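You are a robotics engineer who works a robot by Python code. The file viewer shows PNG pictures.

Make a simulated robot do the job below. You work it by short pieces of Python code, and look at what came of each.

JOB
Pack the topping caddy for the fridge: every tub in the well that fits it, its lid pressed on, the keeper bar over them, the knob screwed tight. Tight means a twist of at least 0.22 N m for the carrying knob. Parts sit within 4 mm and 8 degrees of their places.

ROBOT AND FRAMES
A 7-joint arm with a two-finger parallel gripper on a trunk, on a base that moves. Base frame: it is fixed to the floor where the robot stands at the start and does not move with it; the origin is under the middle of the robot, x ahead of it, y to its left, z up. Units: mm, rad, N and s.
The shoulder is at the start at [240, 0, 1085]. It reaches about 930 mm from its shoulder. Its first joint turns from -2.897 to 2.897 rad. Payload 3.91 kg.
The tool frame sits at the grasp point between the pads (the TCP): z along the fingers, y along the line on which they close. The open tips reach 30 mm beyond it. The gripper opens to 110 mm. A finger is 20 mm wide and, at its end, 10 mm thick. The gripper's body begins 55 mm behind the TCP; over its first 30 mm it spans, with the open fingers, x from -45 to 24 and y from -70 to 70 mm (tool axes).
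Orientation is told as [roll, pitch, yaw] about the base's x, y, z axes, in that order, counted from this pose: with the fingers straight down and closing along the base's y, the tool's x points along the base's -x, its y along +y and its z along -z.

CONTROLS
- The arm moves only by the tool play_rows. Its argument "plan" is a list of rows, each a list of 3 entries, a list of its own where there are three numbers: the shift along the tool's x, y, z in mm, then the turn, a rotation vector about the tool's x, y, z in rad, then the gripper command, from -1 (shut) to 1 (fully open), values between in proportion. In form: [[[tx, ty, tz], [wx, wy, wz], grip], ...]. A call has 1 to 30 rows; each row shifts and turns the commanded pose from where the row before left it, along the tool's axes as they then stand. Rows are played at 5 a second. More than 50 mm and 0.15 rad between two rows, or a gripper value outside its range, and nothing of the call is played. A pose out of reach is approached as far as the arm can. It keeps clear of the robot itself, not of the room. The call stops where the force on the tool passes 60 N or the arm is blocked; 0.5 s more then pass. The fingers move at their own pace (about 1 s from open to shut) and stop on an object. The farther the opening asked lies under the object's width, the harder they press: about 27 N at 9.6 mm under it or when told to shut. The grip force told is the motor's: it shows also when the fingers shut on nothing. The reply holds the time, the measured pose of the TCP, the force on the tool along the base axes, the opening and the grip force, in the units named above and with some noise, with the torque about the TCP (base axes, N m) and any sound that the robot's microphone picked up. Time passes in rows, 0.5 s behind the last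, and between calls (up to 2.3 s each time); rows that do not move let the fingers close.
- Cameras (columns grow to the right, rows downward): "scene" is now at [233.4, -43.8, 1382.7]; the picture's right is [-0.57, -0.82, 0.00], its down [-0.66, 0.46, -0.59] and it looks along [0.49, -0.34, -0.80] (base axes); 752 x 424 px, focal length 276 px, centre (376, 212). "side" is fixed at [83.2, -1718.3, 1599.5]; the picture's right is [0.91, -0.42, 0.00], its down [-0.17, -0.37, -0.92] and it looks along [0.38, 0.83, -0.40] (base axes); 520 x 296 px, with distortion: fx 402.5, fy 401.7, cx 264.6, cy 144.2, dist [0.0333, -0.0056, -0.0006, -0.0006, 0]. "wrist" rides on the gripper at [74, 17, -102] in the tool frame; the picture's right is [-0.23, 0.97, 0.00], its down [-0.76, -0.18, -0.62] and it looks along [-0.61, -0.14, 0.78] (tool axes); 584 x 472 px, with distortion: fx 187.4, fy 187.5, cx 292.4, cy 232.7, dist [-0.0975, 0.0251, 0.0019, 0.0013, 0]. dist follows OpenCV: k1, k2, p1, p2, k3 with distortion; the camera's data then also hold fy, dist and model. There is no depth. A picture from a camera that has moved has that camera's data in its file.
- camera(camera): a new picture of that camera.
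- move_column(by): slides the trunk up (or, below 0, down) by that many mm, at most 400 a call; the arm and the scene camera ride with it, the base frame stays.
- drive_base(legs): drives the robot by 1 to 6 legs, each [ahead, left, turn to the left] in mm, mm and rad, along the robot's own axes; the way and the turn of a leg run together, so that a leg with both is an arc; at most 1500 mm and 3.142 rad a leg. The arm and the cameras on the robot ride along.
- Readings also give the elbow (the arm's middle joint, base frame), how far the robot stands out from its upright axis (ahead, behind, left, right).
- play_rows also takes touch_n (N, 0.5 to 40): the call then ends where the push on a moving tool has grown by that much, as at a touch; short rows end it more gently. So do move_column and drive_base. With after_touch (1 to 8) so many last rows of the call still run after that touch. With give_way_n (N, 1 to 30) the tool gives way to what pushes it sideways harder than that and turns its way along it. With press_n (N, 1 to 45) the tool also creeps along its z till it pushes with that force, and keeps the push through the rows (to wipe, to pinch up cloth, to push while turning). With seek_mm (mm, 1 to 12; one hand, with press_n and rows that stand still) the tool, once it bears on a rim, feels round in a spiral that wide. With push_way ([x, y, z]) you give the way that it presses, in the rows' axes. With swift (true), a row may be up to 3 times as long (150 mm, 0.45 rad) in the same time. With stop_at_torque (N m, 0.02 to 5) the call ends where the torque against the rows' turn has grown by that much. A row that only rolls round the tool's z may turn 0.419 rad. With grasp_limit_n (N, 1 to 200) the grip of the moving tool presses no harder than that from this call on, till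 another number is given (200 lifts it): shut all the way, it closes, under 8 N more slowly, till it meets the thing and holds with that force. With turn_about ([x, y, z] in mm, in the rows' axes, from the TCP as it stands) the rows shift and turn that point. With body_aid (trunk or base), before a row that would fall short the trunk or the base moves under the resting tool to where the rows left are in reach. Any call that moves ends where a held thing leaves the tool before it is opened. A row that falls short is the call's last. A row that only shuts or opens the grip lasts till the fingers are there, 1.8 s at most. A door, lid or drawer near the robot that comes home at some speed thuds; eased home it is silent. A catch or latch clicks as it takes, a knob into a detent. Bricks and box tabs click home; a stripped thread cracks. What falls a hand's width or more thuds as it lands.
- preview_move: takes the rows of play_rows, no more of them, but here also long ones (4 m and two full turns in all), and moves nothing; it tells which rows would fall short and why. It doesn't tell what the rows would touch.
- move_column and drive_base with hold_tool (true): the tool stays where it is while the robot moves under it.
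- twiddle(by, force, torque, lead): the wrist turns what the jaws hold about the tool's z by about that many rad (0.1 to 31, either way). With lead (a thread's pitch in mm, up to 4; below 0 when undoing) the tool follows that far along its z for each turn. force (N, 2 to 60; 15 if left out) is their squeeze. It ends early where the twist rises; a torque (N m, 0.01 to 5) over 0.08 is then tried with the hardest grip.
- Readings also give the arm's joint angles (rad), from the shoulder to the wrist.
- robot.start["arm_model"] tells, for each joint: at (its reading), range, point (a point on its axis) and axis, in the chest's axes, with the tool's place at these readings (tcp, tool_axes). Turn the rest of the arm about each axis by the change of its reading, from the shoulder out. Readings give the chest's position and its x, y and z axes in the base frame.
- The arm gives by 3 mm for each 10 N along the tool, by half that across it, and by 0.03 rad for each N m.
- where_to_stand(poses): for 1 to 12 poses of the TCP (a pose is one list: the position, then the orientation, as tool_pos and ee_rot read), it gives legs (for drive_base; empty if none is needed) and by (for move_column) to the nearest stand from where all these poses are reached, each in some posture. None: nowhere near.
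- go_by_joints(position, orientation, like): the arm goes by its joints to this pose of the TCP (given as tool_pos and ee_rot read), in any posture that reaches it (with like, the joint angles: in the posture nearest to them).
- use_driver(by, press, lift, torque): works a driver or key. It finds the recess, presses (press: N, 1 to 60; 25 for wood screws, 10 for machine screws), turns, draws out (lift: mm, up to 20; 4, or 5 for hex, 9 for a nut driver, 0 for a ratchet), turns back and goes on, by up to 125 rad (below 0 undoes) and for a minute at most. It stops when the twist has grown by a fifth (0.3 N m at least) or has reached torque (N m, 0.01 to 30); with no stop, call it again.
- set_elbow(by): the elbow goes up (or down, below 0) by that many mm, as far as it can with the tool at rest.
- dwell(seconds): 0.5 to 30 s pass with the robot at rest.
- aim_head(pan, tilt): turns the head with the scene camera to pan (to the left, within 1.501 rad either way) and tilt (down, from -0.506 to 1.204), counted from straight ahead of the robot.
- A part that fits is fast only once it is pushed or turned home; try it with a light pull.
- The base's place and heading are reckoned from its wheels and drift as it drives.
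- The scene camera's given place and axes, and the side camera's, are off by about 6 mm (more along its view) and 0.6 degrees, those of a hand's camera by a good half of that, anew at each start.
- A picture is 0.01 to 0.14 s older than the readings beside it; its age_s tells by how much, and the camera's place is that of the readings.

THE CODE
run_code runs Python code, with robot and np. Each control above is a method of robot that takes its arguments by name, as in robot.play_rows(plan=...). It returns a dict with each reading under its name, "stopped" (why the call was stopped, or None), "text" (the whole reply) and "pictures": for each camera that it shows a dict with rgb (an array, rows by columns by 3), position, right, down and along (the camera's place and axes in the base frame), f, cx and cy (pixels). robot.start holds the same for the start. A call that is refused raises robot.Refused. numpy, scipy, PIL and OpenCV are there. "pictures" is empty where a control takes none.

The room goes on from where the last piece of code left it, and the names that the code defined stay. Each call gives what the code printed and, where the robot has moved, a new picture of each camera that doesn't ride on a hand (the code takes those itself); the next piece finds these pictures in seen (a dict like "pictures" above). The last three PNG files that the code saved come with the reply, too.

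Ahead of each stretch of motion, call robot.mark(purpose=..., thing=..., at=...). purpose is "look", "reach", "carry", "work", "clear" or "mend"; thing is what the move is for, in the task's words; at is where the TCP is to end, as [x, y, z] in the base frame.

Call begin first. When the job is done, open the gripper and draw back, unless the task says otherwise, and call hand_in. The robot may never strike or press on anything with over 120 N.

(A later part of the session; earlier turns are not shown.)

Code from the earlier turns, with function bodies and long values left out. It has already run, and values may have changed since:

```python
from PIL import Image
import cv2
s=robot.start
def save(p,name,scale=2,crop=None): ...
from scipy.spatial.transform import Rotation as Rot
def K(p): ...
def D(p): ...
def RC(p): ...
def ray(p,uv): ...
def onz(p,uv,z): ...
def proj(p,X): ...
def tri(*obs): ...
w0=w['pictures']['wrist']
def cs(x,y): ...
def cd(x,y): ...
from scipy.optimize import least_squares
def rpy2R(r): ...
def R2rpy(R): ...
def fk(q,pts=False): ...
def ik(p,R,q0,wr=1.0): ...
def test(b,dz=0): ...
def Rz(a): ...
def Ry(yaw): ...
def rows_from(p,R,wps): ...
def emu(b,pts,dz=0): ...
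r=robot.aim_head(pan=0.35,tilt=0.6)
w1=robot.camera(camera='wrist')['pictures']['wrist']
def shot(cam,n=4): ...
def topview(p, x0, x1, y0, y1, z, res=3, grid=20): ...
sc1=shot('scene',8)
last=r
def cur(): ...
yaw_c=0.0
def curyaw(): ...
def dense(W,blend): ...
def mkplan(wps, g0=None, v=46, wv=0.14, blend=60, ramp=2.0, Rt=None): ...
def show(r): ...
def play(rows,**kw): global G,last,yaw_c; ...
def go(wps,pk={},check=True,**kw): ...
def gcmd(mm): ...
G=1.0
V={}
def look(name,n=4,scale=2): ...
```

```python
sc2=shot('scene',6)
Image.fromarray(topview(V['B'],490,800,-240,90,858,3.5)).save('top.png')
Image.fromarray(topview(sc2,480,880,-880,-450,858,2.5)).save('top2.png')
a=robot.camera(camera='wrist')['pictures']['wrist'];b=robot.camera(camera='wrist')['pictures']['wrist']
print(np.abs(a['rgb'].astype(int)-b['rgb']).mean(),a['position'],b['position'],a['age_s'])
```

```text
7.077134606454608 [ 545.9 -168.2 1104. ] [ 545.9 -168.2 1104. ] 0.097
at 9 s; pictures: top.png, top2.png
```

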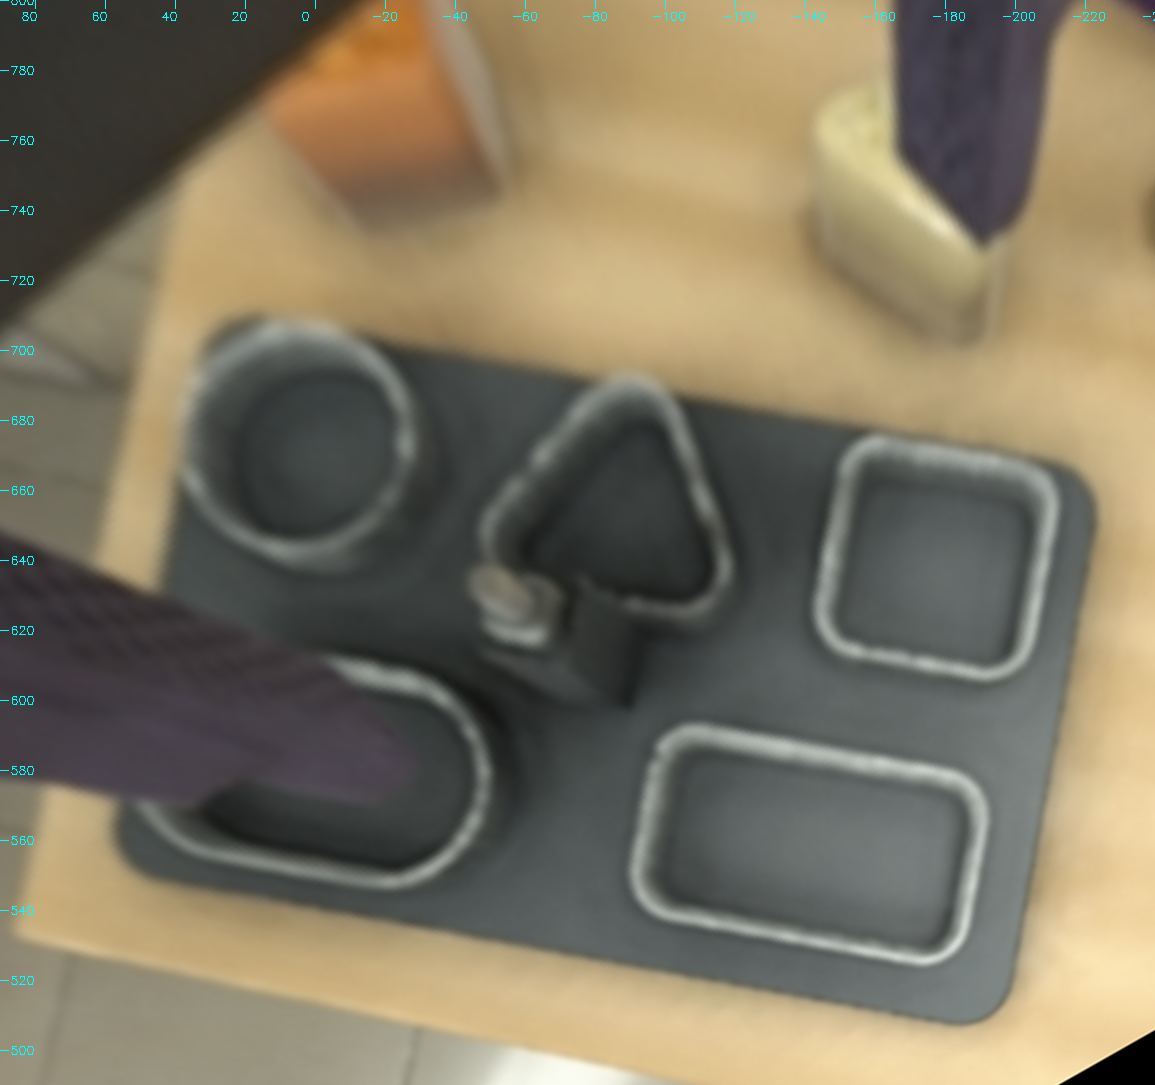

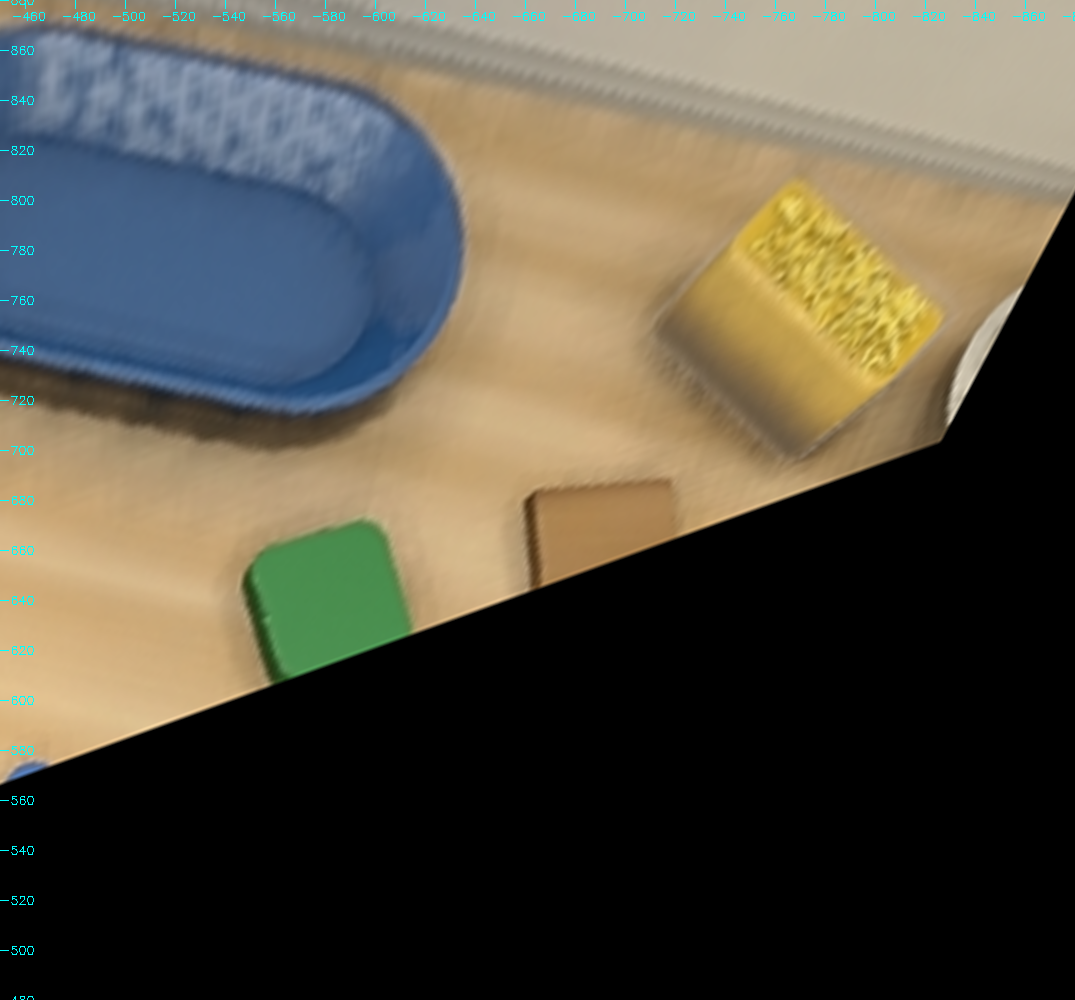

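```python
V['B']=look('B',12)
go([[715,-62,972,1.4,1]])
look('C',12)
Image.fromarray(topview(V['C'],490,930,-300,90,858,2.8)).save('top.png')
```

```text
7 rows
{'time': 11.2, 'tool_pos': [712.8, -62.2, 973.5], 'ee_rot': [0.0, -0.008, 1.399], 'ft_force': [-0.3, -0.3, 0.1], 'ft_torque': [-0.04, -0.02, 0.01], 'finger_gap': 109.9, 'grip_force': 0.0, 'stopped': None}
   q [-1.494, 1.752, 1.473, 1.805, 1.377, 1.623, 1.417] elbow [360.3, 20.5, 1153.1] chest [200.5, -329.4, 1085.0]
   >> joints allow a turn about the tool's z of: [1.571, -2.618]
at 11 s; pictures: scene, side, wrist.png, top.png
```

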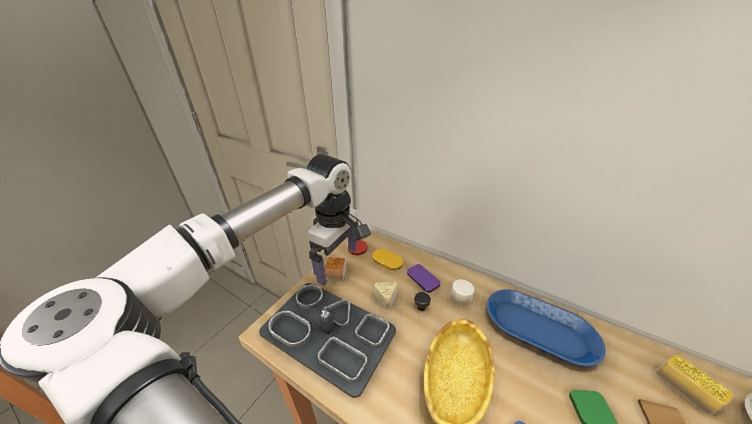

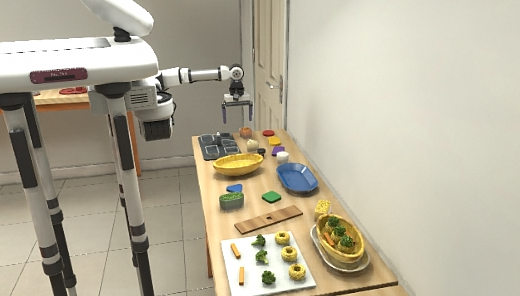

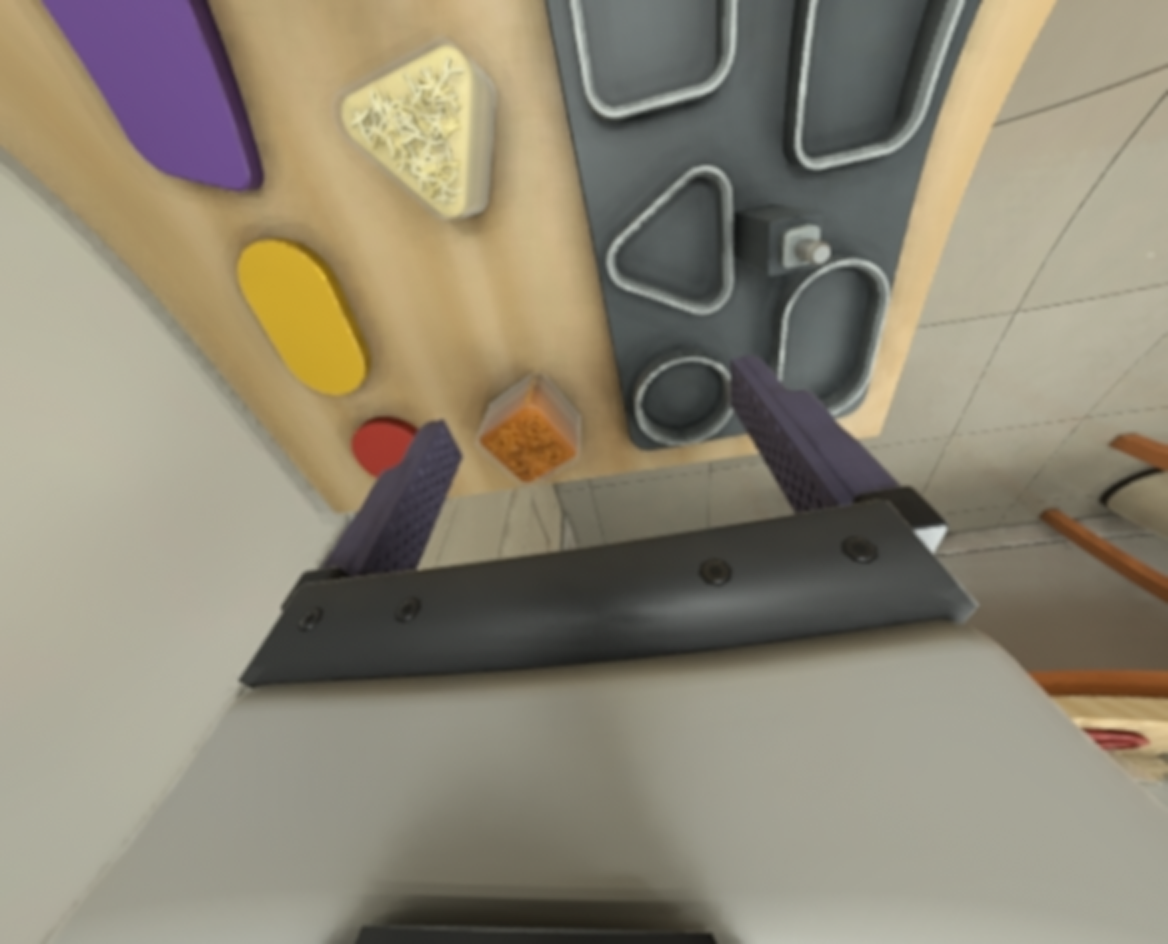

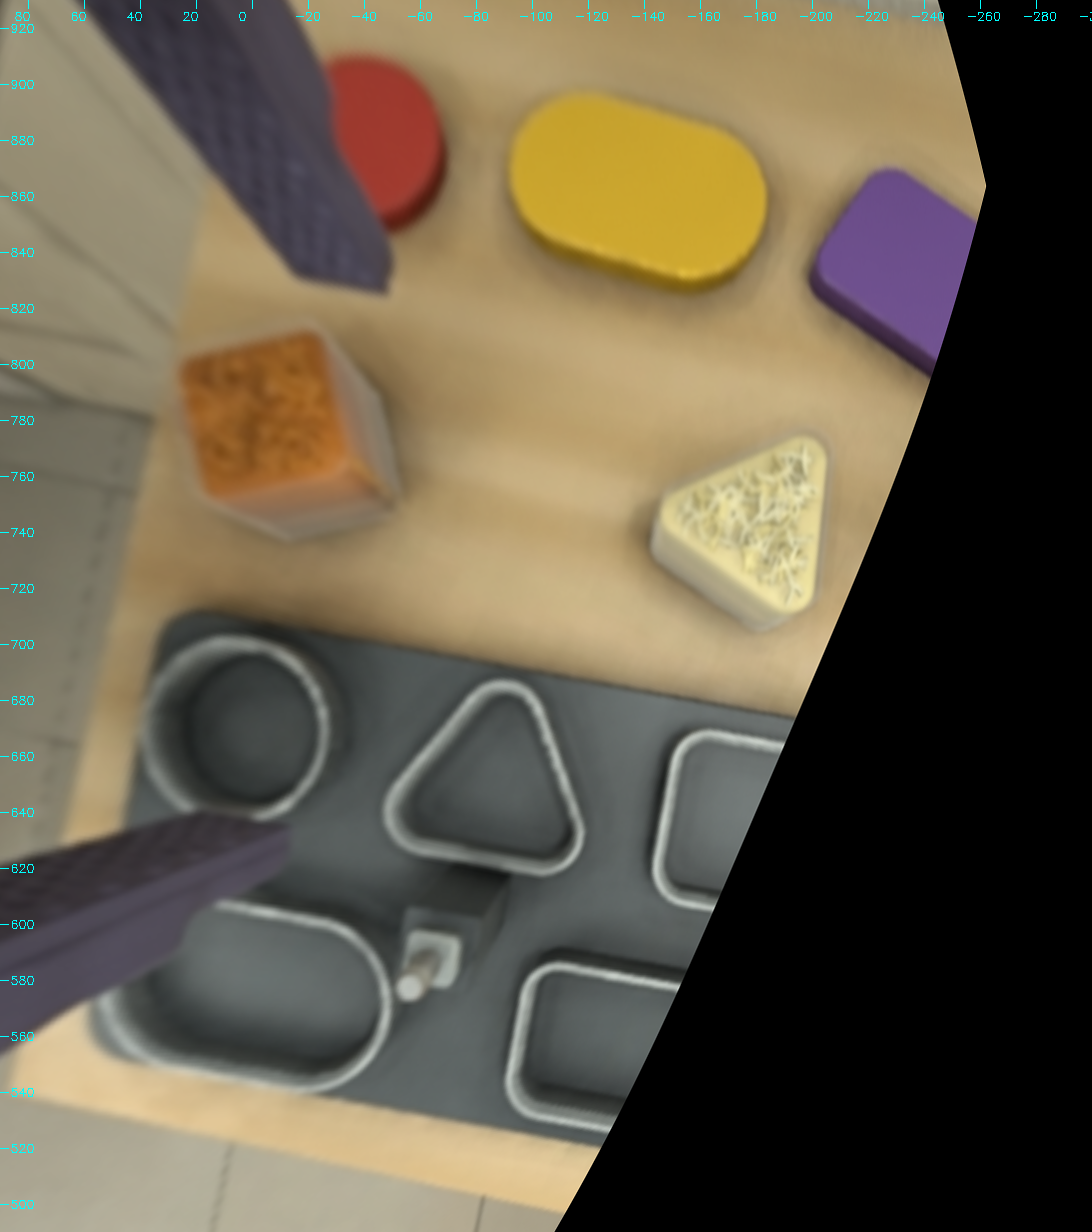

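```python
from scipy.ndimage import map_coordinates,gaussian_filter
np.set_printoptions(precision=3,suppress=True,linewidth=160)
# reported camera in tool frame
for p,rr in ((w0,s),):
    Rt=rpy2R(rr['ee_rot']);print(Rt.T@(p['position']-np.array(rr['tool_pos'])));print(Rt.T@RC(p))
for n in 'BC':
    p=V[n];t,Rt=p['tool'];print(n,Rt.T@(p['position']-t),p['sd']);print(Rt.T@RC(p))
def shape(kind,a,b,r,n=80,off=0):
    # outline of rounded polygon: a,b = full sizes (tri: a = inradius); returns pts, normals
    if kind=='round': core=[(0,0)];r=a/2
    elif kind=='stad': r=b/2;core=[(a/2-r,0),(-a/2+r,0)]
    elif kind in('rect','sq'):
        if kind=='sq': b=a
        core=[(a/2-r,b/2-r),(-a/2+r,b/2-r),(-a/2+r,-b/2+r),(a/2-r,-b/2+r)]
    elif kind=='tri': core=[(2*(a-r)*np.cos(t),2*(a-r)*np.sin(t)) for t in (0,2*np.pi/3,4*np.pi/3)]
    core=np.array(core,float);m=len(core);P=[];N=[]
    if m==1:
        t=np.linspace(0,2*np.pi,n,endpoint=False);N=np.c_[np.cos(t),np.sin(t)];return N*(r+off),N
    st={'stad':-np.pi/2,'rect':0,'sq':0,'tri':-np.pi/3}[kind];k=n//m
    ka={'stad':int(k*.65),'rect':k//4,'sq':k//4,'tri':k//3}[kind]
    for i in range(m):
        for t in st+2*np.pi/m*(i+np.linspace(0,1,ka)):
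            nn=np.array([np.cos(t),np.sin(t)]);P.append(core[i]+(r+off)*nn);N.append(nn)
        for f in np.linspace(0,1,k-ka+2)[1:-1]:
            P.append(core[i]*(1-f)+core[(i+1)%m]*f+(r+off)*nn);N.append(nn)
    return np.array(P),np.array(N)
def outline(kind,x,y,z,th,a,b,r,n=80,off=0):
    P,N=shape(kind,a,b,r,n,off);M=Rz(th)[:2,:2]
    return np.c_[P@M.T+[x,y],np.full(len(P),z)],np.c_[N@M.T,np.zeros(len(P))]
def overlay(p,curves,crop=None,scale=4,cols=None):
    a=p['rgb'];c=crop or (0,0,a.shape[1],a.shape[0])
    im=cv2.resize(np.ascontiguousarray(a[c[1]:c[3],c[0]:c[2]]),None,fx=scale,fy=scale,interpolation=cv2.INTER_CUBIC)
    for i,X in enumerate(curves):
        X=np.array(X,float);X=X.reshape(-1,X.shape[-1]);uv=proj(p,X) if X.shape[-1]==3 else X
        col=[(255,0,0),(0,255,0),(0,128,255),(255,0,255),(0,255,255),(255,128,0)][i%6] if cols is None else cols[i]
        for u in uv:
            q=((u-[c[0],c[1]]+.5)*scale-.5)
            if np.all(np.abs(q)<1e4): cv2.circle(im,(int(round(q[0])),int(round(q[1]))),1,col,-1)
    return im
save(V['C'],'wrist.png',5,(340,70,460,170))
save(V['C'],'wrist2.png',5,(190,150,440,270))
```

```text
[  72.481   17.271 -102.09 ]
[[-0.231 -0.763 -0.604]
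 [ 0.973 -0.182 -0.142]
 [-0.002 -0.621  0.784]]
B [  74.834   15.608 -104.12 ] [0. 0. 0.]
[[-0.229 -0.763 -0.604]
 [ 0.973 -0.179 -0.143]
 [ 0.001 -0.621  0.784]]
C [  74.081   17.553 -103.096] [0. 0. 0.]
[[-0.229 -0.763 -0.605]
 [ 0.974 -0.18  -0.141]
 [-0.001 -0.621  0.783]]
at 11 s; pictures: wrist.png, wrist2.png
```

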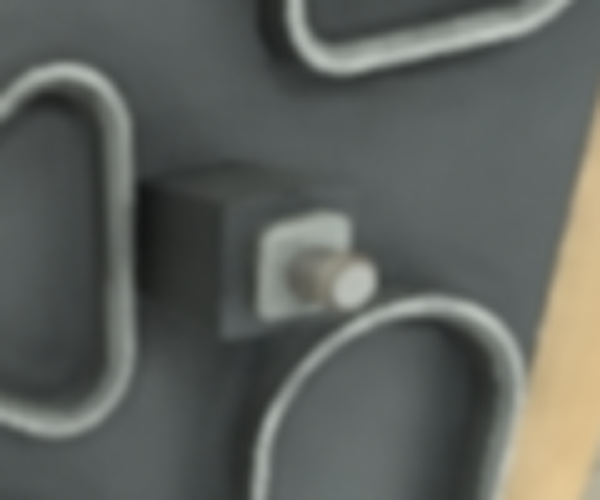

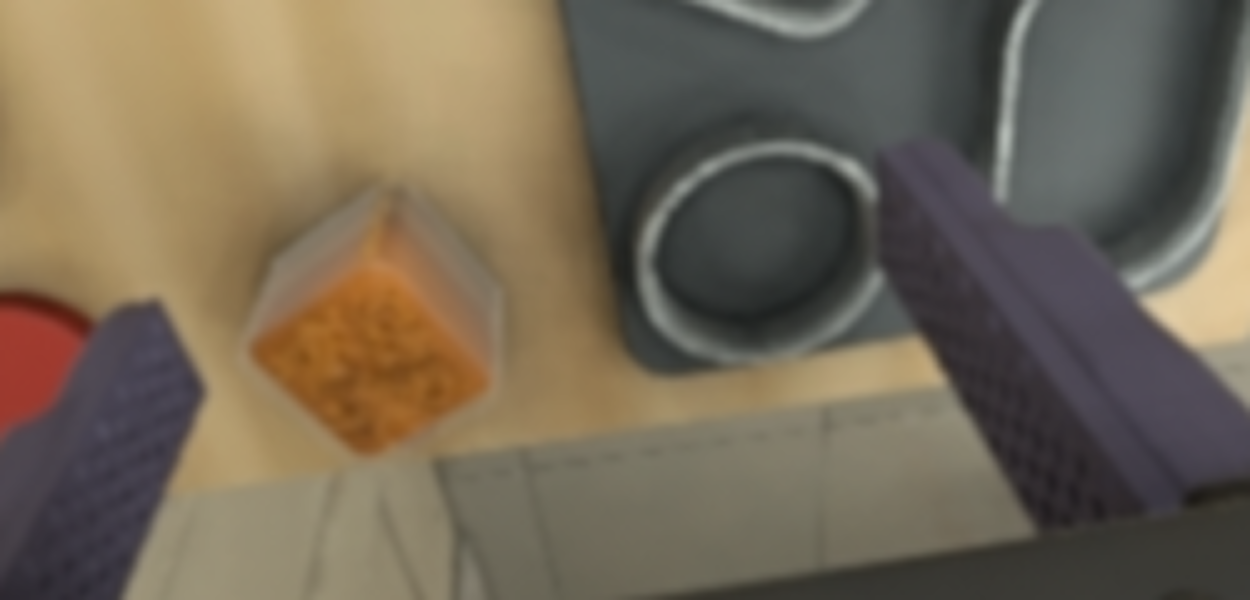

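```python
Rc=np.mean([rpy2R(s['ee_rot']).T@RC(w0)]+[V[n]['tool'][1].T@RC(V[n]) for n in 'BC'],0);u,_,vt=np.linalg.svd(Rc);Rc=u@vt
tc=np.array([73.9,17.0,-102.4])
def toolof(p):
    Rt=RC(p)@Rc.T;return p['position']-Rt@tc,Rt
CAL=np.zeros(6)
def cal(p,c=None):
    c=CAL if c is None else c
    t,Rt=toolof(p);q=dict(p);M=Rt@Rot.from_rotvec(c[3:]/1000).as_matrix()@Rc
    q['position']=t+Rt@(tc+c[:3]);q['right'],q['down'],q['along']=M.T;return q
for n in 'BC': t,Rt=toolof(V[n]);print(t,R2rpy(Rt))
def fingers(p,gap,hw=10):
    t,Rt=toolof(p);out=[]
    for sg in(1,-1):
        L=[(x,sg*gap/2,30) for x in np.linspace(-hw,hw,11)]+[(x,sg*gap/2,z) for x in(-hw,hw) for z in np.linspace(-30,30,21)]+[(hw,sg*(gap/2+d),30) for d in np.linspace(0,10,6)]
        out.append(np.array(L)@Rt.T+t)
    return out
Image.fromarray(overlay(V['C'],fingers(V['C'],110),(160,160,450,300),4)).save('wrist.png')
TH=np.radians(80.5)
wells={'round':['round',672,4,858,0,63,0,0],'tri':['tri',647,-86,858,TH-np.pi/2,24.5,0,11],'sq':['sq',637,-176,858,TH,60,0,10],'stad':['stad',577,-1,858,TH,94,59,0],'rect':['rect',558,-141,858,TH,93,56,10]}
Image.fromarray(np.vstack([overlay(V[n],[outline(*v)[0] for v in wells.values()],(200,0,490,260),3) for n in 'BC'])).save('wrist2.png')
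```

```text
[ 611.34  -130.385 1001.416] [0.    0.002 0.75 ]
[712.131 -62.194 974.234] [ 0.    -0.009  1.4  ]
at 11 s; pictures: wrist.png, wrist2.png
```

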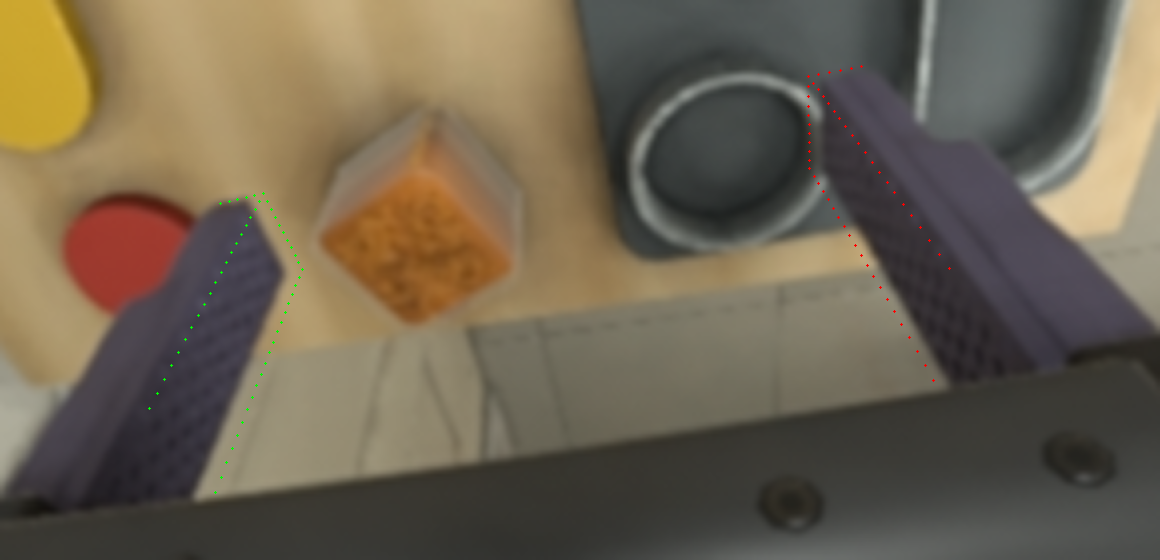

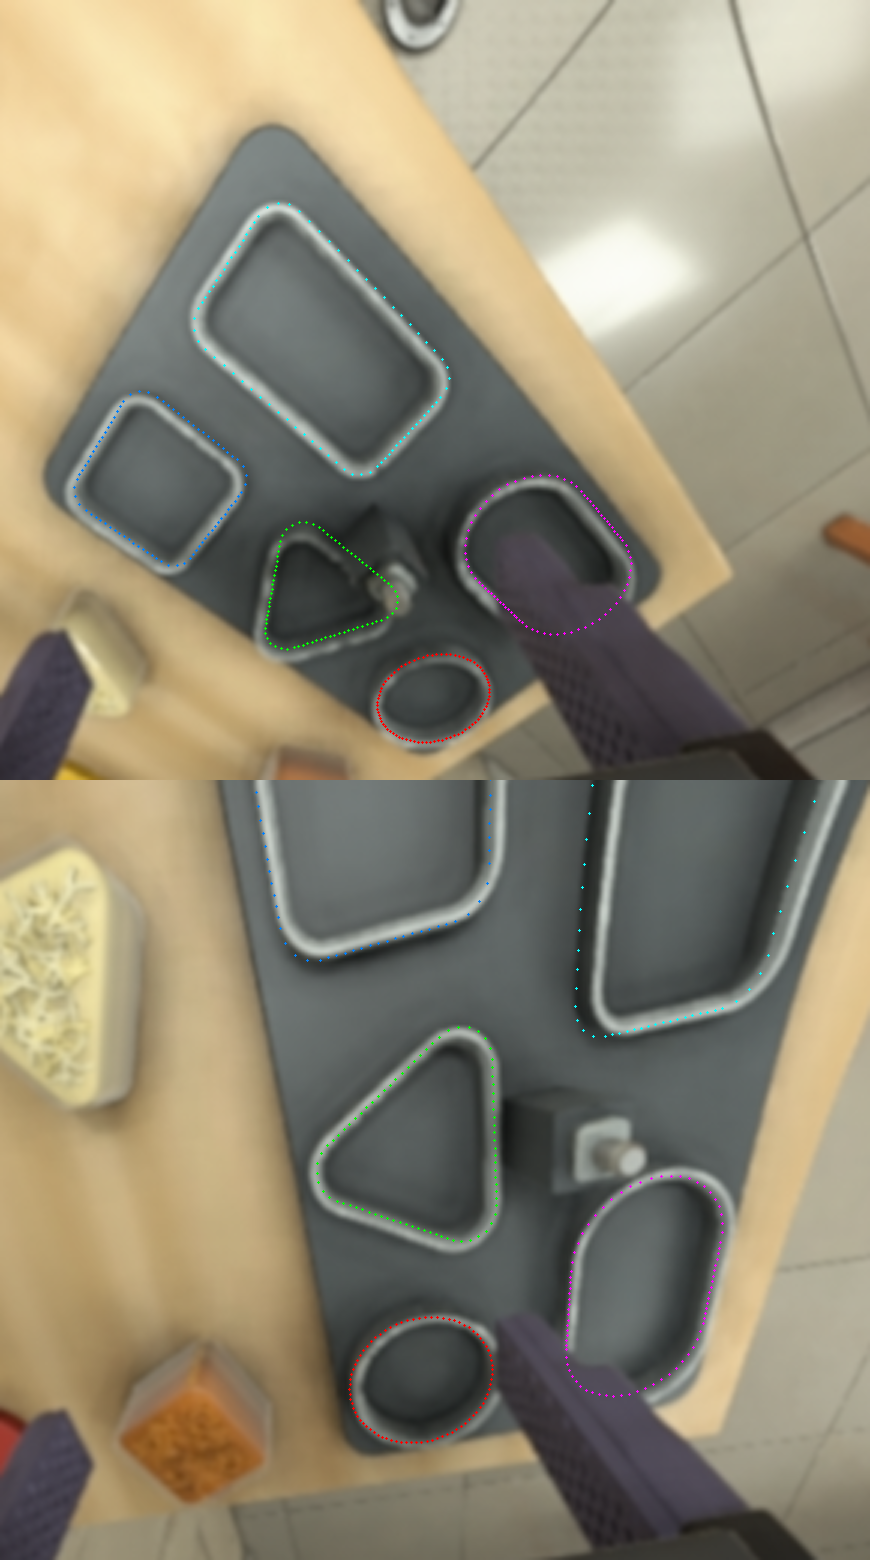

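```python
def toolpts(p,L):
    t,Rt=toolof(p);return np.array(L,float)@Rt.T+t
def gripmask(p,gap):
    m=np.zeros(p['rgb'].shape[:2],np.uint8);q=cal(p)
    for sg in(1,-1):
        L=[(x,sg*(gap/2+d),z) for x in(-12,12) for d,z in((-2,32),(12,32),(12,10),(18,5),(22,-40),(-2,-40))]
        cv2.fillConvexPoly(m,cv2.convexHull(proj(q,toolpts(p,L)).astype(np.int32)),1)
    cv2.fillPoly(m,[np.array([(0,330),(150,283),(300,265),(440,242),(584,240),(584,472),(0,472)])],1)
    return cv2.dilate(m,np.ones((5,5),np.uint8))>0
def finde(p,q,X,N,mode,w=4,img=None,mask=None,minstr=0):
    uv=proj(q,X);T=np.cross([0,0,1.],N) if N.ndim==2 else None
    tt=proj(q,X+0.5*T)-uv;nn=np.c_[tt[:,1],-tt[:,0]];nn/=np.linalg.norm(nn,axis=1)[:,None]
    nn*=np.sign(np.sum(nn*(proj(q,X+0.5*N)-uv),1))[:,None]
    return finde2(p,uv,nn,mode,w,img,mask,minstr)
def finde2(p,uv,nn,mode,w=4,img=None,mask=None,minstr=0):
    I=p['rgb'].astype(float) if img is None else img
    if I.ndim==2:I=I[...,None]
    d=np.arange(-w-1,w+1.01,0.1);S=uv[:,None]+nn[:,None]*d[None,:,None]
    pr=np.stack([map_coordinates(I[...,c],[S[...,1],S[...,0]],order=3,mode='nearest') for c in range(I.shape[2])],-1)
    pr=gaussian_filter(pr,(0,5,0));g=np.gradient(pr,0.1,axis=1)
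    if mode=='ridge': sc=pr.mean(-1);sc=sc-sc.min(1)[:,None]
    elif mode=='down': sc=-g.mean(-1)
    elif mode=='up': sc=g.mean(-1)
    else: sc=np.linalg.norm(g,axis=-1)
    k=sc[:,10:-10].argmax(1)+10;st=sc[np.arange(len(k)),k]
    m=uv+nn*d[k][:,None];H,Wd=I.shape[:2]
    ok=(k>10)&(k<len(d)-11)&(st>minstr)&(m[:,0]>3)&(m[:,0]<Wd-4)&(m[:,1]>3)&(m[:,1]<H-4)
    if mask is not None:
        mi=np.clip(m.round().astype(int),0,[Wd-1,H-1]);ok&=~mask[mi[:,1],mi[:,0]]
    return m,nn,ok
# finger silhouettes (open 110)
def fing_model(gap,hw=10,zt=30):
    out=[]
    for sg in(1,-1):
        out.append((np.array([(-hw,sg*gap/2,z) for z in np.linspace(24,-12,12)]),np.array([0,0,1.]),np.array([0,-sg,0.])))
        out.append((np.array([(x,sg*gap/2,zt) for x in np.linspace(-6,6,6)]),np.array([1.,0,0]),np.array([0,-sg,0.])))
        out.append((np.array([(hw,sg*(gap/2+d),zt) for d in np.linspace(3,7,4)]),np.array([0,1.,0]),np.array([1,0,0.])))
    return out
def fing_meas(p,gap,w=4):
    q=cal(p);M=[]
    for L,T,Nn in fing_model(gap):
        uv=proj(q,toolpts(p,L));tt=proj(q,toolpts(p,L+T*.5))-uv;nn=np.c_[tt[:,1],-tt[:,0]];nn/=np.linalg.norm(nn,axis=1)[:,None]
        M.append(finde2(p,uv,nn,'any',w,minstr=3))
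    return M
def fing_res(p,gap,M,c,hw=10,zt=30):
    q=cal(p,c);return np.concatenate([np.sum((proj(q,toolpts(p,L))-m)*nn,1)[ok] for (L,_,_),(m,nn,ok) in zip(fing_model(gap,hw,zt),M)])
CAL=np.r_[Rc[:,2]*5,0,0,0]
names=list(wells)
def packw(): return np.r_[[v for n in names for v in(wells[n][1],wells[n][2],wells[n][5],wells[n][6],wells[n][7])],wells['sq'][3],wells['sq'][4]]
def unpackw(x):
    W={}
    for i,n in enumerate(names):
        a=x[5*i:5*i+5];W[n]=[n,a[0],a[1],x[25],x[26]-(np.pi/2 if n=='tri' else 0),a[2],a[3],a[4]]
    return W
def fitwells(views,fviews,w=4):
    global wells,CAL,COV
    ob=[]
    for n in views:
        p=V[n];mk=gripmask(p,p['gap'])
        for k in names:
            X,N=outline(*wells[k]);m,nn,ok=finde(p,cal(p),X,N,'ridge',w,mask=mk,minstr=30);ob.append((n,k,m,nn,ok))
    FM={n:fing_meas(V[n],110,min(w,3)) for n in fviews}
    x0=np.r_[packw(),CAL,10,30]
    def f(x):
        W=unpackw(x);c=x[27:33];Q={n:cal(V[n],c) for n in views};O={k:outline(*W[k])[0] for k in names}
        r=[np.sum((proj(Q[n],O[k])-m)*nn,1)[ok]/0.6 for n,k,m,nn,ok in ob]
        r+=[fing_res(V[n],110,FM[n],c,x[33],x[34])/0.5 for n in fviews]
        r+=[c/np.array([3,3,3,5,5,5]),(x[:25]-x0[:25])/50,[(x[33]-10)/.5,(x[34]-30)/.5]]
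        return np.concatenate(r)
    r=least_squares(f,x0,loss='soft_l1',x_scale='jac');wells=unpackw(r.x);CAL=r.x[27:33]
    COV=np.linalg.inv(r.jac.T@r.jac)
    print('rms',np.sqrt(np.mean(r.fun**2)),'CAL',CAL,'+-',np.sqrt(np.diag(COV))[27:33],'fing',r.x[33:])
    return ob,FM
for w_ in(6,4,3): ob,FM=fitwells('BC','BC',w_)
for k,v in wells.items(): print(k,np.array(v[1:]))
Image.fromarray(np.vstack([overlay(cal(V[n]),[outline(*v)[0] for v in wells.values()]+fingers(V[n],110),(170,0,490,260),3) for n in 'BC'])).save('wrist2.png')
for n in 'BC': print(fing_res(V[n],110,FM[n],CAL).round(1))
```

```text
rms 2.179645660232372 CAL [ -4.352  -1.885   5.397  -6.137  11.888 -14.122] +- [0.276 0.197 0.623 1.534 2.211 1.362] fing [ 9.524 29.889]
rms 0.9165662891847847 CAL [ -3.09   -2.545   5.941  -9.364   1.264 -17.057] +- [0.312 0.193 0.625 1.544 2.58  1.278] fing [ 9.421 29.87 ]
rms 0.8962711868567738 CAL [ -3.231  -2.453   5.885  -8.353   2.643 -17.293] +- [0.323 0.195 0.643 1.588 2.666 1.333] fing [ 9.43  29.847]
round [667.361  -3.575 863.053   1.412 328.627  -0.      0.   ]
tri [650.342 -85.533 863.053  -0.159  24.383   0.     12.697]
sq [ 638.685 -173.789  863.053    1.412   57.901   -0.      11.735]
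stad [578.788  -2.872 863.053   1.412  96.884  57.705  -0.   ]
rect [ 559.552 -140.797  863.053    1.412   90.808   51.043   11.55 ]
[ 0.2  0.   2.6  1.3  1.2  0.7  0.9  0.5  0.7  0.6  0.5  0.3 -0.2 -2.6 -1.7  2.8  0.1  0.  -0.2  0.2 -0.1 -0.5 -0.4 -0.4 -0.5 -0.3 -0.5 -0.4 -0.4 -0.6 -0.4
 -0.6 -0.5 -0.3 -0.2 -0.3 -0.2 -0.4 -0.5  1.5  1.2  1.   1.2]
[ 0.4  1.   0.9  0.8  0.7  0.9  0.8  0.7  0.7  0.6  0.6  0.4 -1.5 -2.  -2.5  0.8  0.6 -1.9  0.4  0.  -0.1 -0.3 -0.4 -0.2 -0.3 -0.4 -0.3 -0.5 -0.4 -0.5 -0.5
 -0.3 -0.5 -0.4 -0.2 -0.2 -0.3 -0.3 -0.3 -0.3  1.3  1.1  1.   1.1]
at 11 s; pictures: wrist2.png
```

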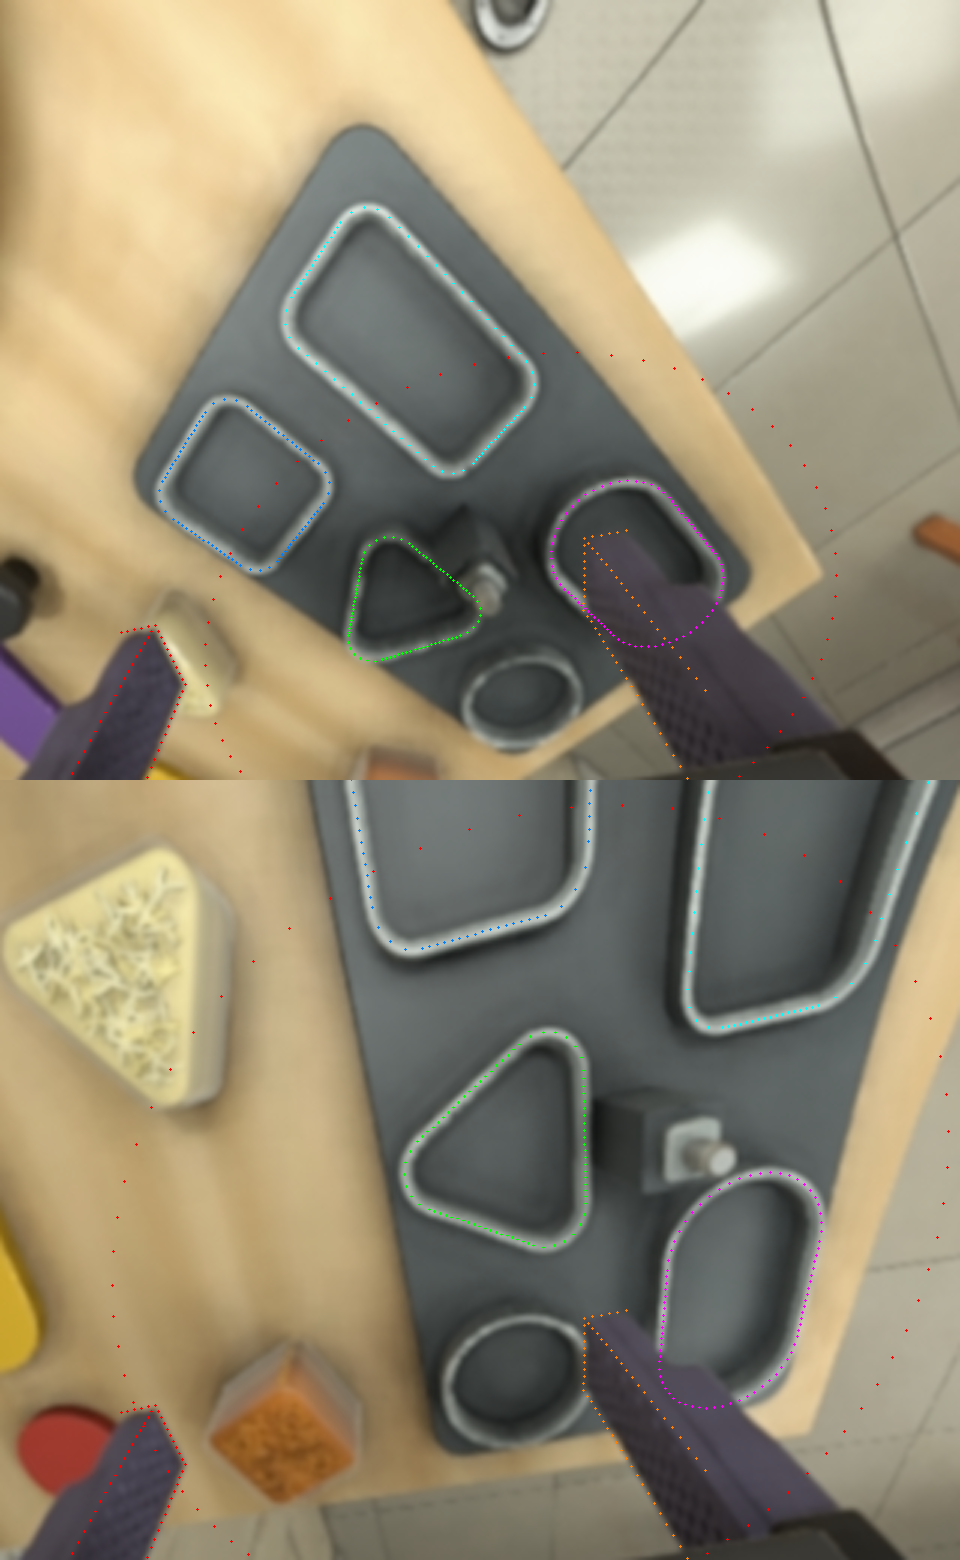

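```python
wells['round'][1:3]=[672,0];wells['round'][5]=60
for w_ in(4,3): ob,FM=fitwells('BC','BC',w_)
for k,v in wells.items(): print(k,np.array(v[1:]))
for n,k,m,nn,ok in ob:
    rr=np.sum((proj(cal(V[n]),outline(*wells[k])[0])-m)*nn,1)[ok];print(n,k,ok.sum(),rr.mean().round(2),rr.std().round(2))
def fitshape(p,init,mode,free,w=4,img=None,mask=None,minstr=0,iters=3,sel=None,raw=False,n=80):
    v=list(init);q=p if raw else cal(p)
    for it in range(iters):
        X,N=outline(*v,n=n);m,nn,ok=finde(p,q,X,N,mode,w if it==0 else min(w,3),img,mask,minstr)
        if sel is not None: ok&=sel(X,N,q)
        def f(x):
            u=list(v)
            for i,a in zip(free,x):u[i]=a
            return np.r_[np.sum((proj(q,outline(*u,n=n)[0])-m)*nn,1)[ok],(x-np.array([v[i] for i in free]))*.01]
        r=least_squares(f,[v[i] for i in free],loss='soft_l1',f_scale=.4)
        for i,a in zip(free,r.x):v[i]=float(a)
    return v,np.sqrt(np.mean(r.fun**2)),int(ok.sum())
for n in 'BC':
    for k in names:
        v,e,c=fitshape(V[n],wells[k],'ridge',[1,2,4] if k!='round' else [1,2],mask=gripmask(V[n],110),minstr=30);print(n,k,np.array(v[1:]),round(e,2),c)
for k in names:
    i=list(wells[k]);i[1]+=3;i[2]+=6
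    v,e,c=fitshape(sc1,i,'ridge',[1,2,4] if k!='round' else [1,2],w=3,minstr=20,raw=True);print('scene',k,np.array(v[1:]),round(e,2),c)
```

```text
rms 0.8466920232532295 CAL [ -3.163  -2.483   5.949  -8.941   1.84  -16.961] +- [0.261 0.182 0.621 1.489 2.099 1.246] fing [ 9.429 29.863]
rms 0.8454451454799745 CAL [ -3.23   -2.448   5.934  -8.235   2.59  -17.315] +- [0.259 0.184 0.634 1.539 2.053 1.314] fing [ 9.442 29.849]
round [668.415   1.531 862.975   1.412  60.629  -0.     -0.   ]
tri [650.375 -85.516 862.975  -0.159  24.395   0.     12.707]
sq [ 638.715 -173.791  862.975    1.412   57.902   -0.      11.712]
stad [578.77   -2.797 862.975   1.412  97.005  57.841  -0.   ]
rect [ 559.572 -140.797  862.975    1.412   90.825   51.037   11.575]
B round 61 -0.1 0.36
B tri 65 -0.1 0.5
B sq 80 0.33 0.32
B stad 36 0.47 0.4
B rect 80 0.1 0.16
C round 49 0.06 0.18
C tri 78 0.04 0.23
C sq 38 -0.29 0.13
C stad 48 -0.4 0.5
C rect 39 -0.21 0.34
B round [668.375   1.492 862.975   1.412  60.629  -0.     -0.   ] 0.37 61
B tri [649.982 -85.758 862.975  -0.156  24.395   0.     12.707] 0.52 68
B sq [ 638.462 -174.082  862.975    1.409   57.902   -0.      11.712] 0.38 80
B stad [579.817  -2.786 862.975   1.392  97.005  57.841  -0.   ] 0.32 37
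B rect [ 559.689 -140.878  862.975    1.41    90.825   51.037   11.575] 0.15 80
C round [668.475   1.562 862.975   1.412  60.629  -0.     -0.   ] 0.19 49
C tri [650.46  -85.435 862.975  -0.164  24.395   0.     12.707] 0.2 78
C sq [ 638.911 -173.655  862.975    1.412   57.902   -0.      11.712] 0.22 39
C stad [578.061  -2.794 862.975   1.444  97.005  57.841  -0.   ] 0.48 45
C rect [ 559.4   -140.698  862.975    1.412   90.825   51.037   11.575] 0.33 39
scene round [679.04    9.379 862.975   1.412  60.629  -0.     -0.   ] 0.31 59
scene tri [660.157 -78.686 862.975  -0.173  24.395   0.     12.707] 0.4 66
scene sq [ 647.064 -168.011  862.975    1.392   57.902   -0.      11.712] 0.15 69
scene stad [588.735   4.598 862.975   1.39   97.005  57.841  -0.   ] 0.21 74
scene rect [ 567.631 -133.57   862.975    1.401   90.825   51.037   11.575] 0.23 80
at 11 s; pictures: none, as the robot has not moved
```

```python
B,C=cal(V['B']),cal(V['C'])
print('stud top',tri((B,(665/2,403/2)),(C,(340+(353+.5)/5-.5,70+(285+.5)/5-.5))))
print('table corner',tri((B,(887/2,383/2)),(C,(879/2,434/2))))
Image.fromarray(np.hstack([topview(C,720,830,-70,40,z,5,10) for z in(842,884)])).save('top.png')
Image.fromarray(np.hstack([topview(C,690,800,-230,-120,z,5,10) for z in(842,884)])).save('top2.png')
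Image.fromarray(np.hstack([topview(sc1,720,830,-70,40,z,5,10) for z in(842,884)])).save('top3.png')
def fitmulti(views,init,mode,free,w=4,imgf=None,minstr=0,iters=3,sel=None,n=80):
    v=list(init)
    for it in range(iters):
        ob=[]
        for nme in views:
            p=V[nme];q=cal(p);X,N=outline(*v,n=n)
            m,nn,ok=finde(p,q,X,N,mode,w if it==0 else min(w,3),imgf(p) if imgf else None,gripmask(p,p['gap']),minstr)
            ok&=((X-q['position'])@q['along'])>0.4*np.linalg.norm(X-q['position'],axis=1)
            if sel is not None: ok&=sel(X,N,q)
            ob.append((q,m,nn,ok))
        def f(x):
            u=list(v)
            for i,a in zip(free,x):u[i]=a
            O=outline(*u,n=n)[0]
            return np.concatenate([np.sum((proj(q,O)-m)*nn,1)[ok] for q,m,nn,ok in ob]+[(x-np.array([v[i] for i in free]))*.02])
        r=least_squares(f,[v[i] for i in free],loss='soft_l1',f_scale=.4)
        for i,a in zip(free,r.x):v[i]=float(a)
    print(v[0],np.array(v[1:]),'rms',round(np.sqrt(np.mean(r.fun**2)),2),[int(o[3].sum()) for o in ob])
    return v
far=lambda X,N,q: np.sum((X-q['position'])*N,1)>0
plate=fitmulti('BC',['rect',609,-82,848,1.405,262,165,14],'up',[1,2,3,4,5,6,7],w=5,minstr=8,n=200)
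```

```text
stud top (array([610.643, -79.052, 919.239]), [array([0.5, 0.3]), array([-0.3, -0.8])])
table corner (array([530.362,  96.412, 843.437]), [array([-0.1, -0.1]), array([0.1, 0.1])])
rect [610.141 -79.416 847.778   1.408 265.084 167.347  16.594] rms 0.7 [163, 94]
at 11 s; pictures: top.png, top2.png, top3.png
```

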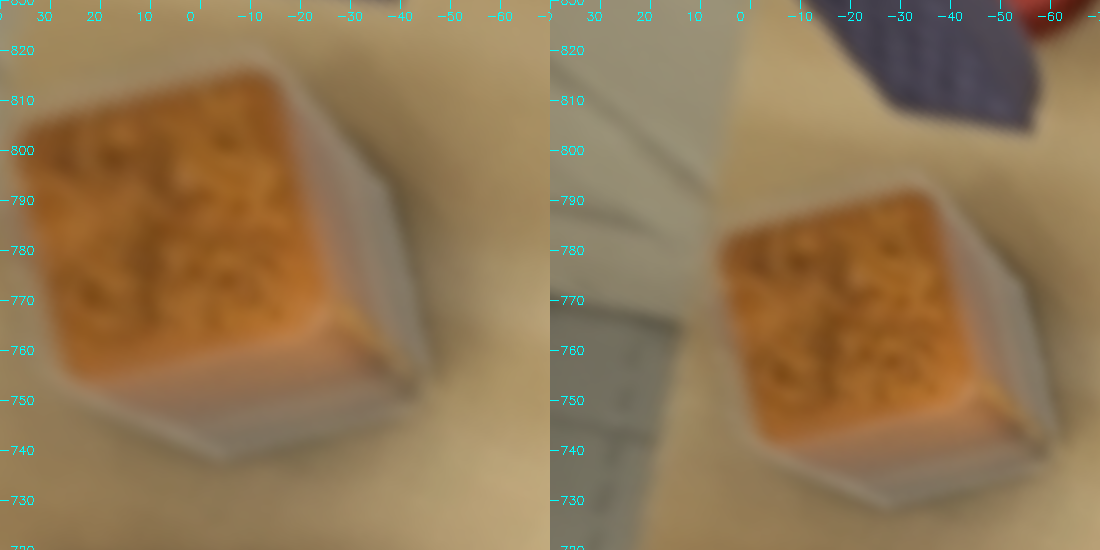

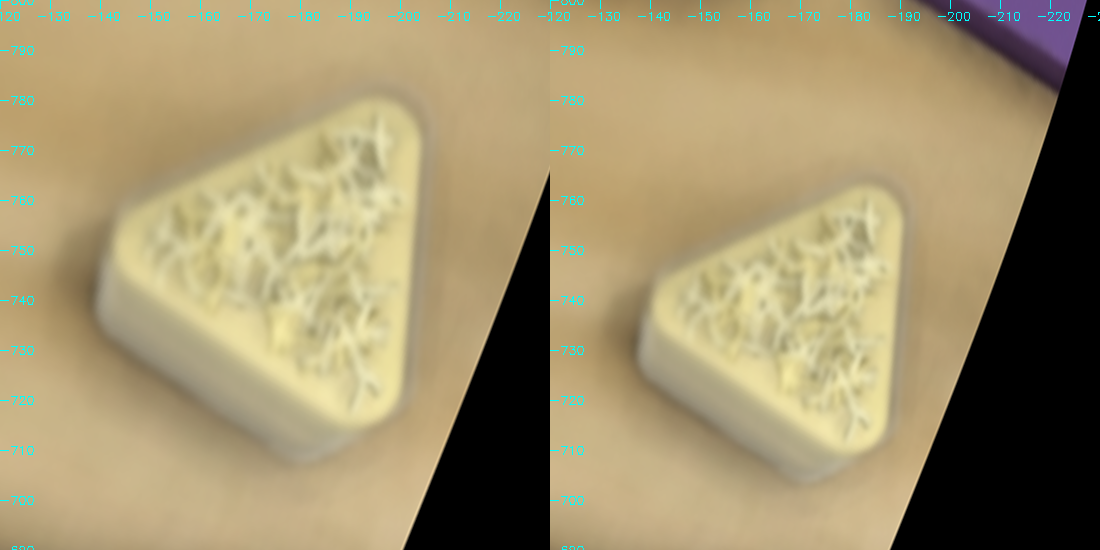

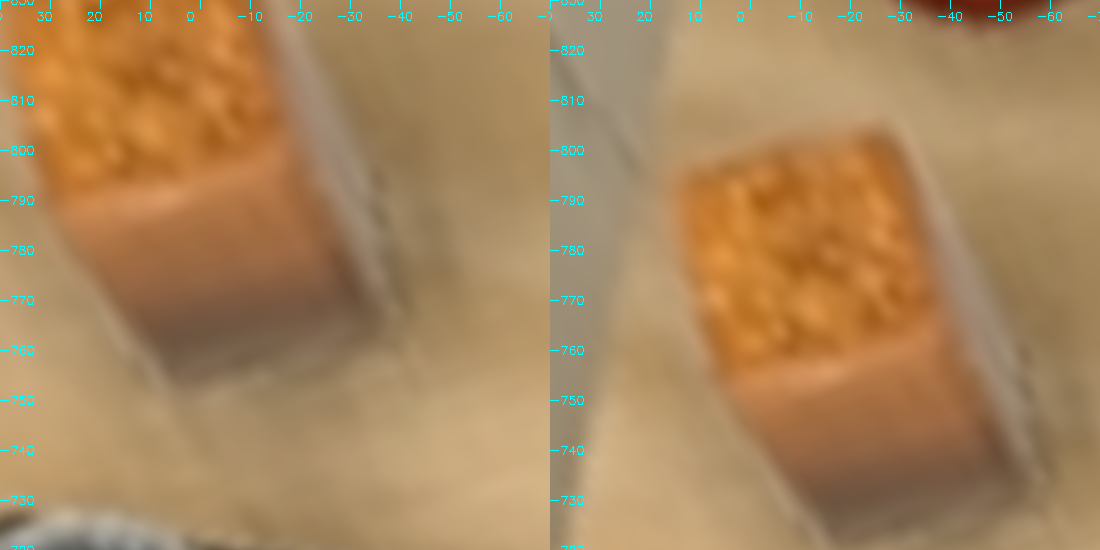

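```python
def cur():
    p=robot.camera(camera='wrist')['pictures']['wrist'];return toolof(p)
def curyaw():
    y=R2rpy(cur()[1])[2]
    return y+2*np.pi*np.round((yaw_c-y)/(2*np.pi))
def st():
    t,R=cur();print('TCP',t,'rpy',R2rpy(R))
go([[766.5,-20,932,1.806,gcmd(76)]]);st()
look('D',12)
Image.fromarray(np.hstack([topview(cal(V['D']),720,820,-70,30,z,5,10) for z in(842,884)])).save('top.png')
```

```text
5 rows
{'time': 12.6, 'tool_pos': [768.8, -20.6, 927.8], 'ee_rot': [0.007, 0.007, 1.801], 'ft_force': [0.8, 0.3, -0.1], 'ft_torque': [0.01, 0.0, 0.03], 'finger_gap': 76.0, 'grip_force': 0.0, 'stopped': None}
   q [-1.36, 1.7, 1.583, 1.545, 1.433, 1.566, 1.154] elbow [409.8, 12.5, 1131.8] chest [200.5, -329.4, 1085.0]
   >> joints allow a turn about the tool's z of: [1.745, -4.189]
TCP [768.418 -22.368 927.091] rpy [0.005 0.006 1.804]
at 13 s; pictures: scene, side, wrist.png, top.png
```

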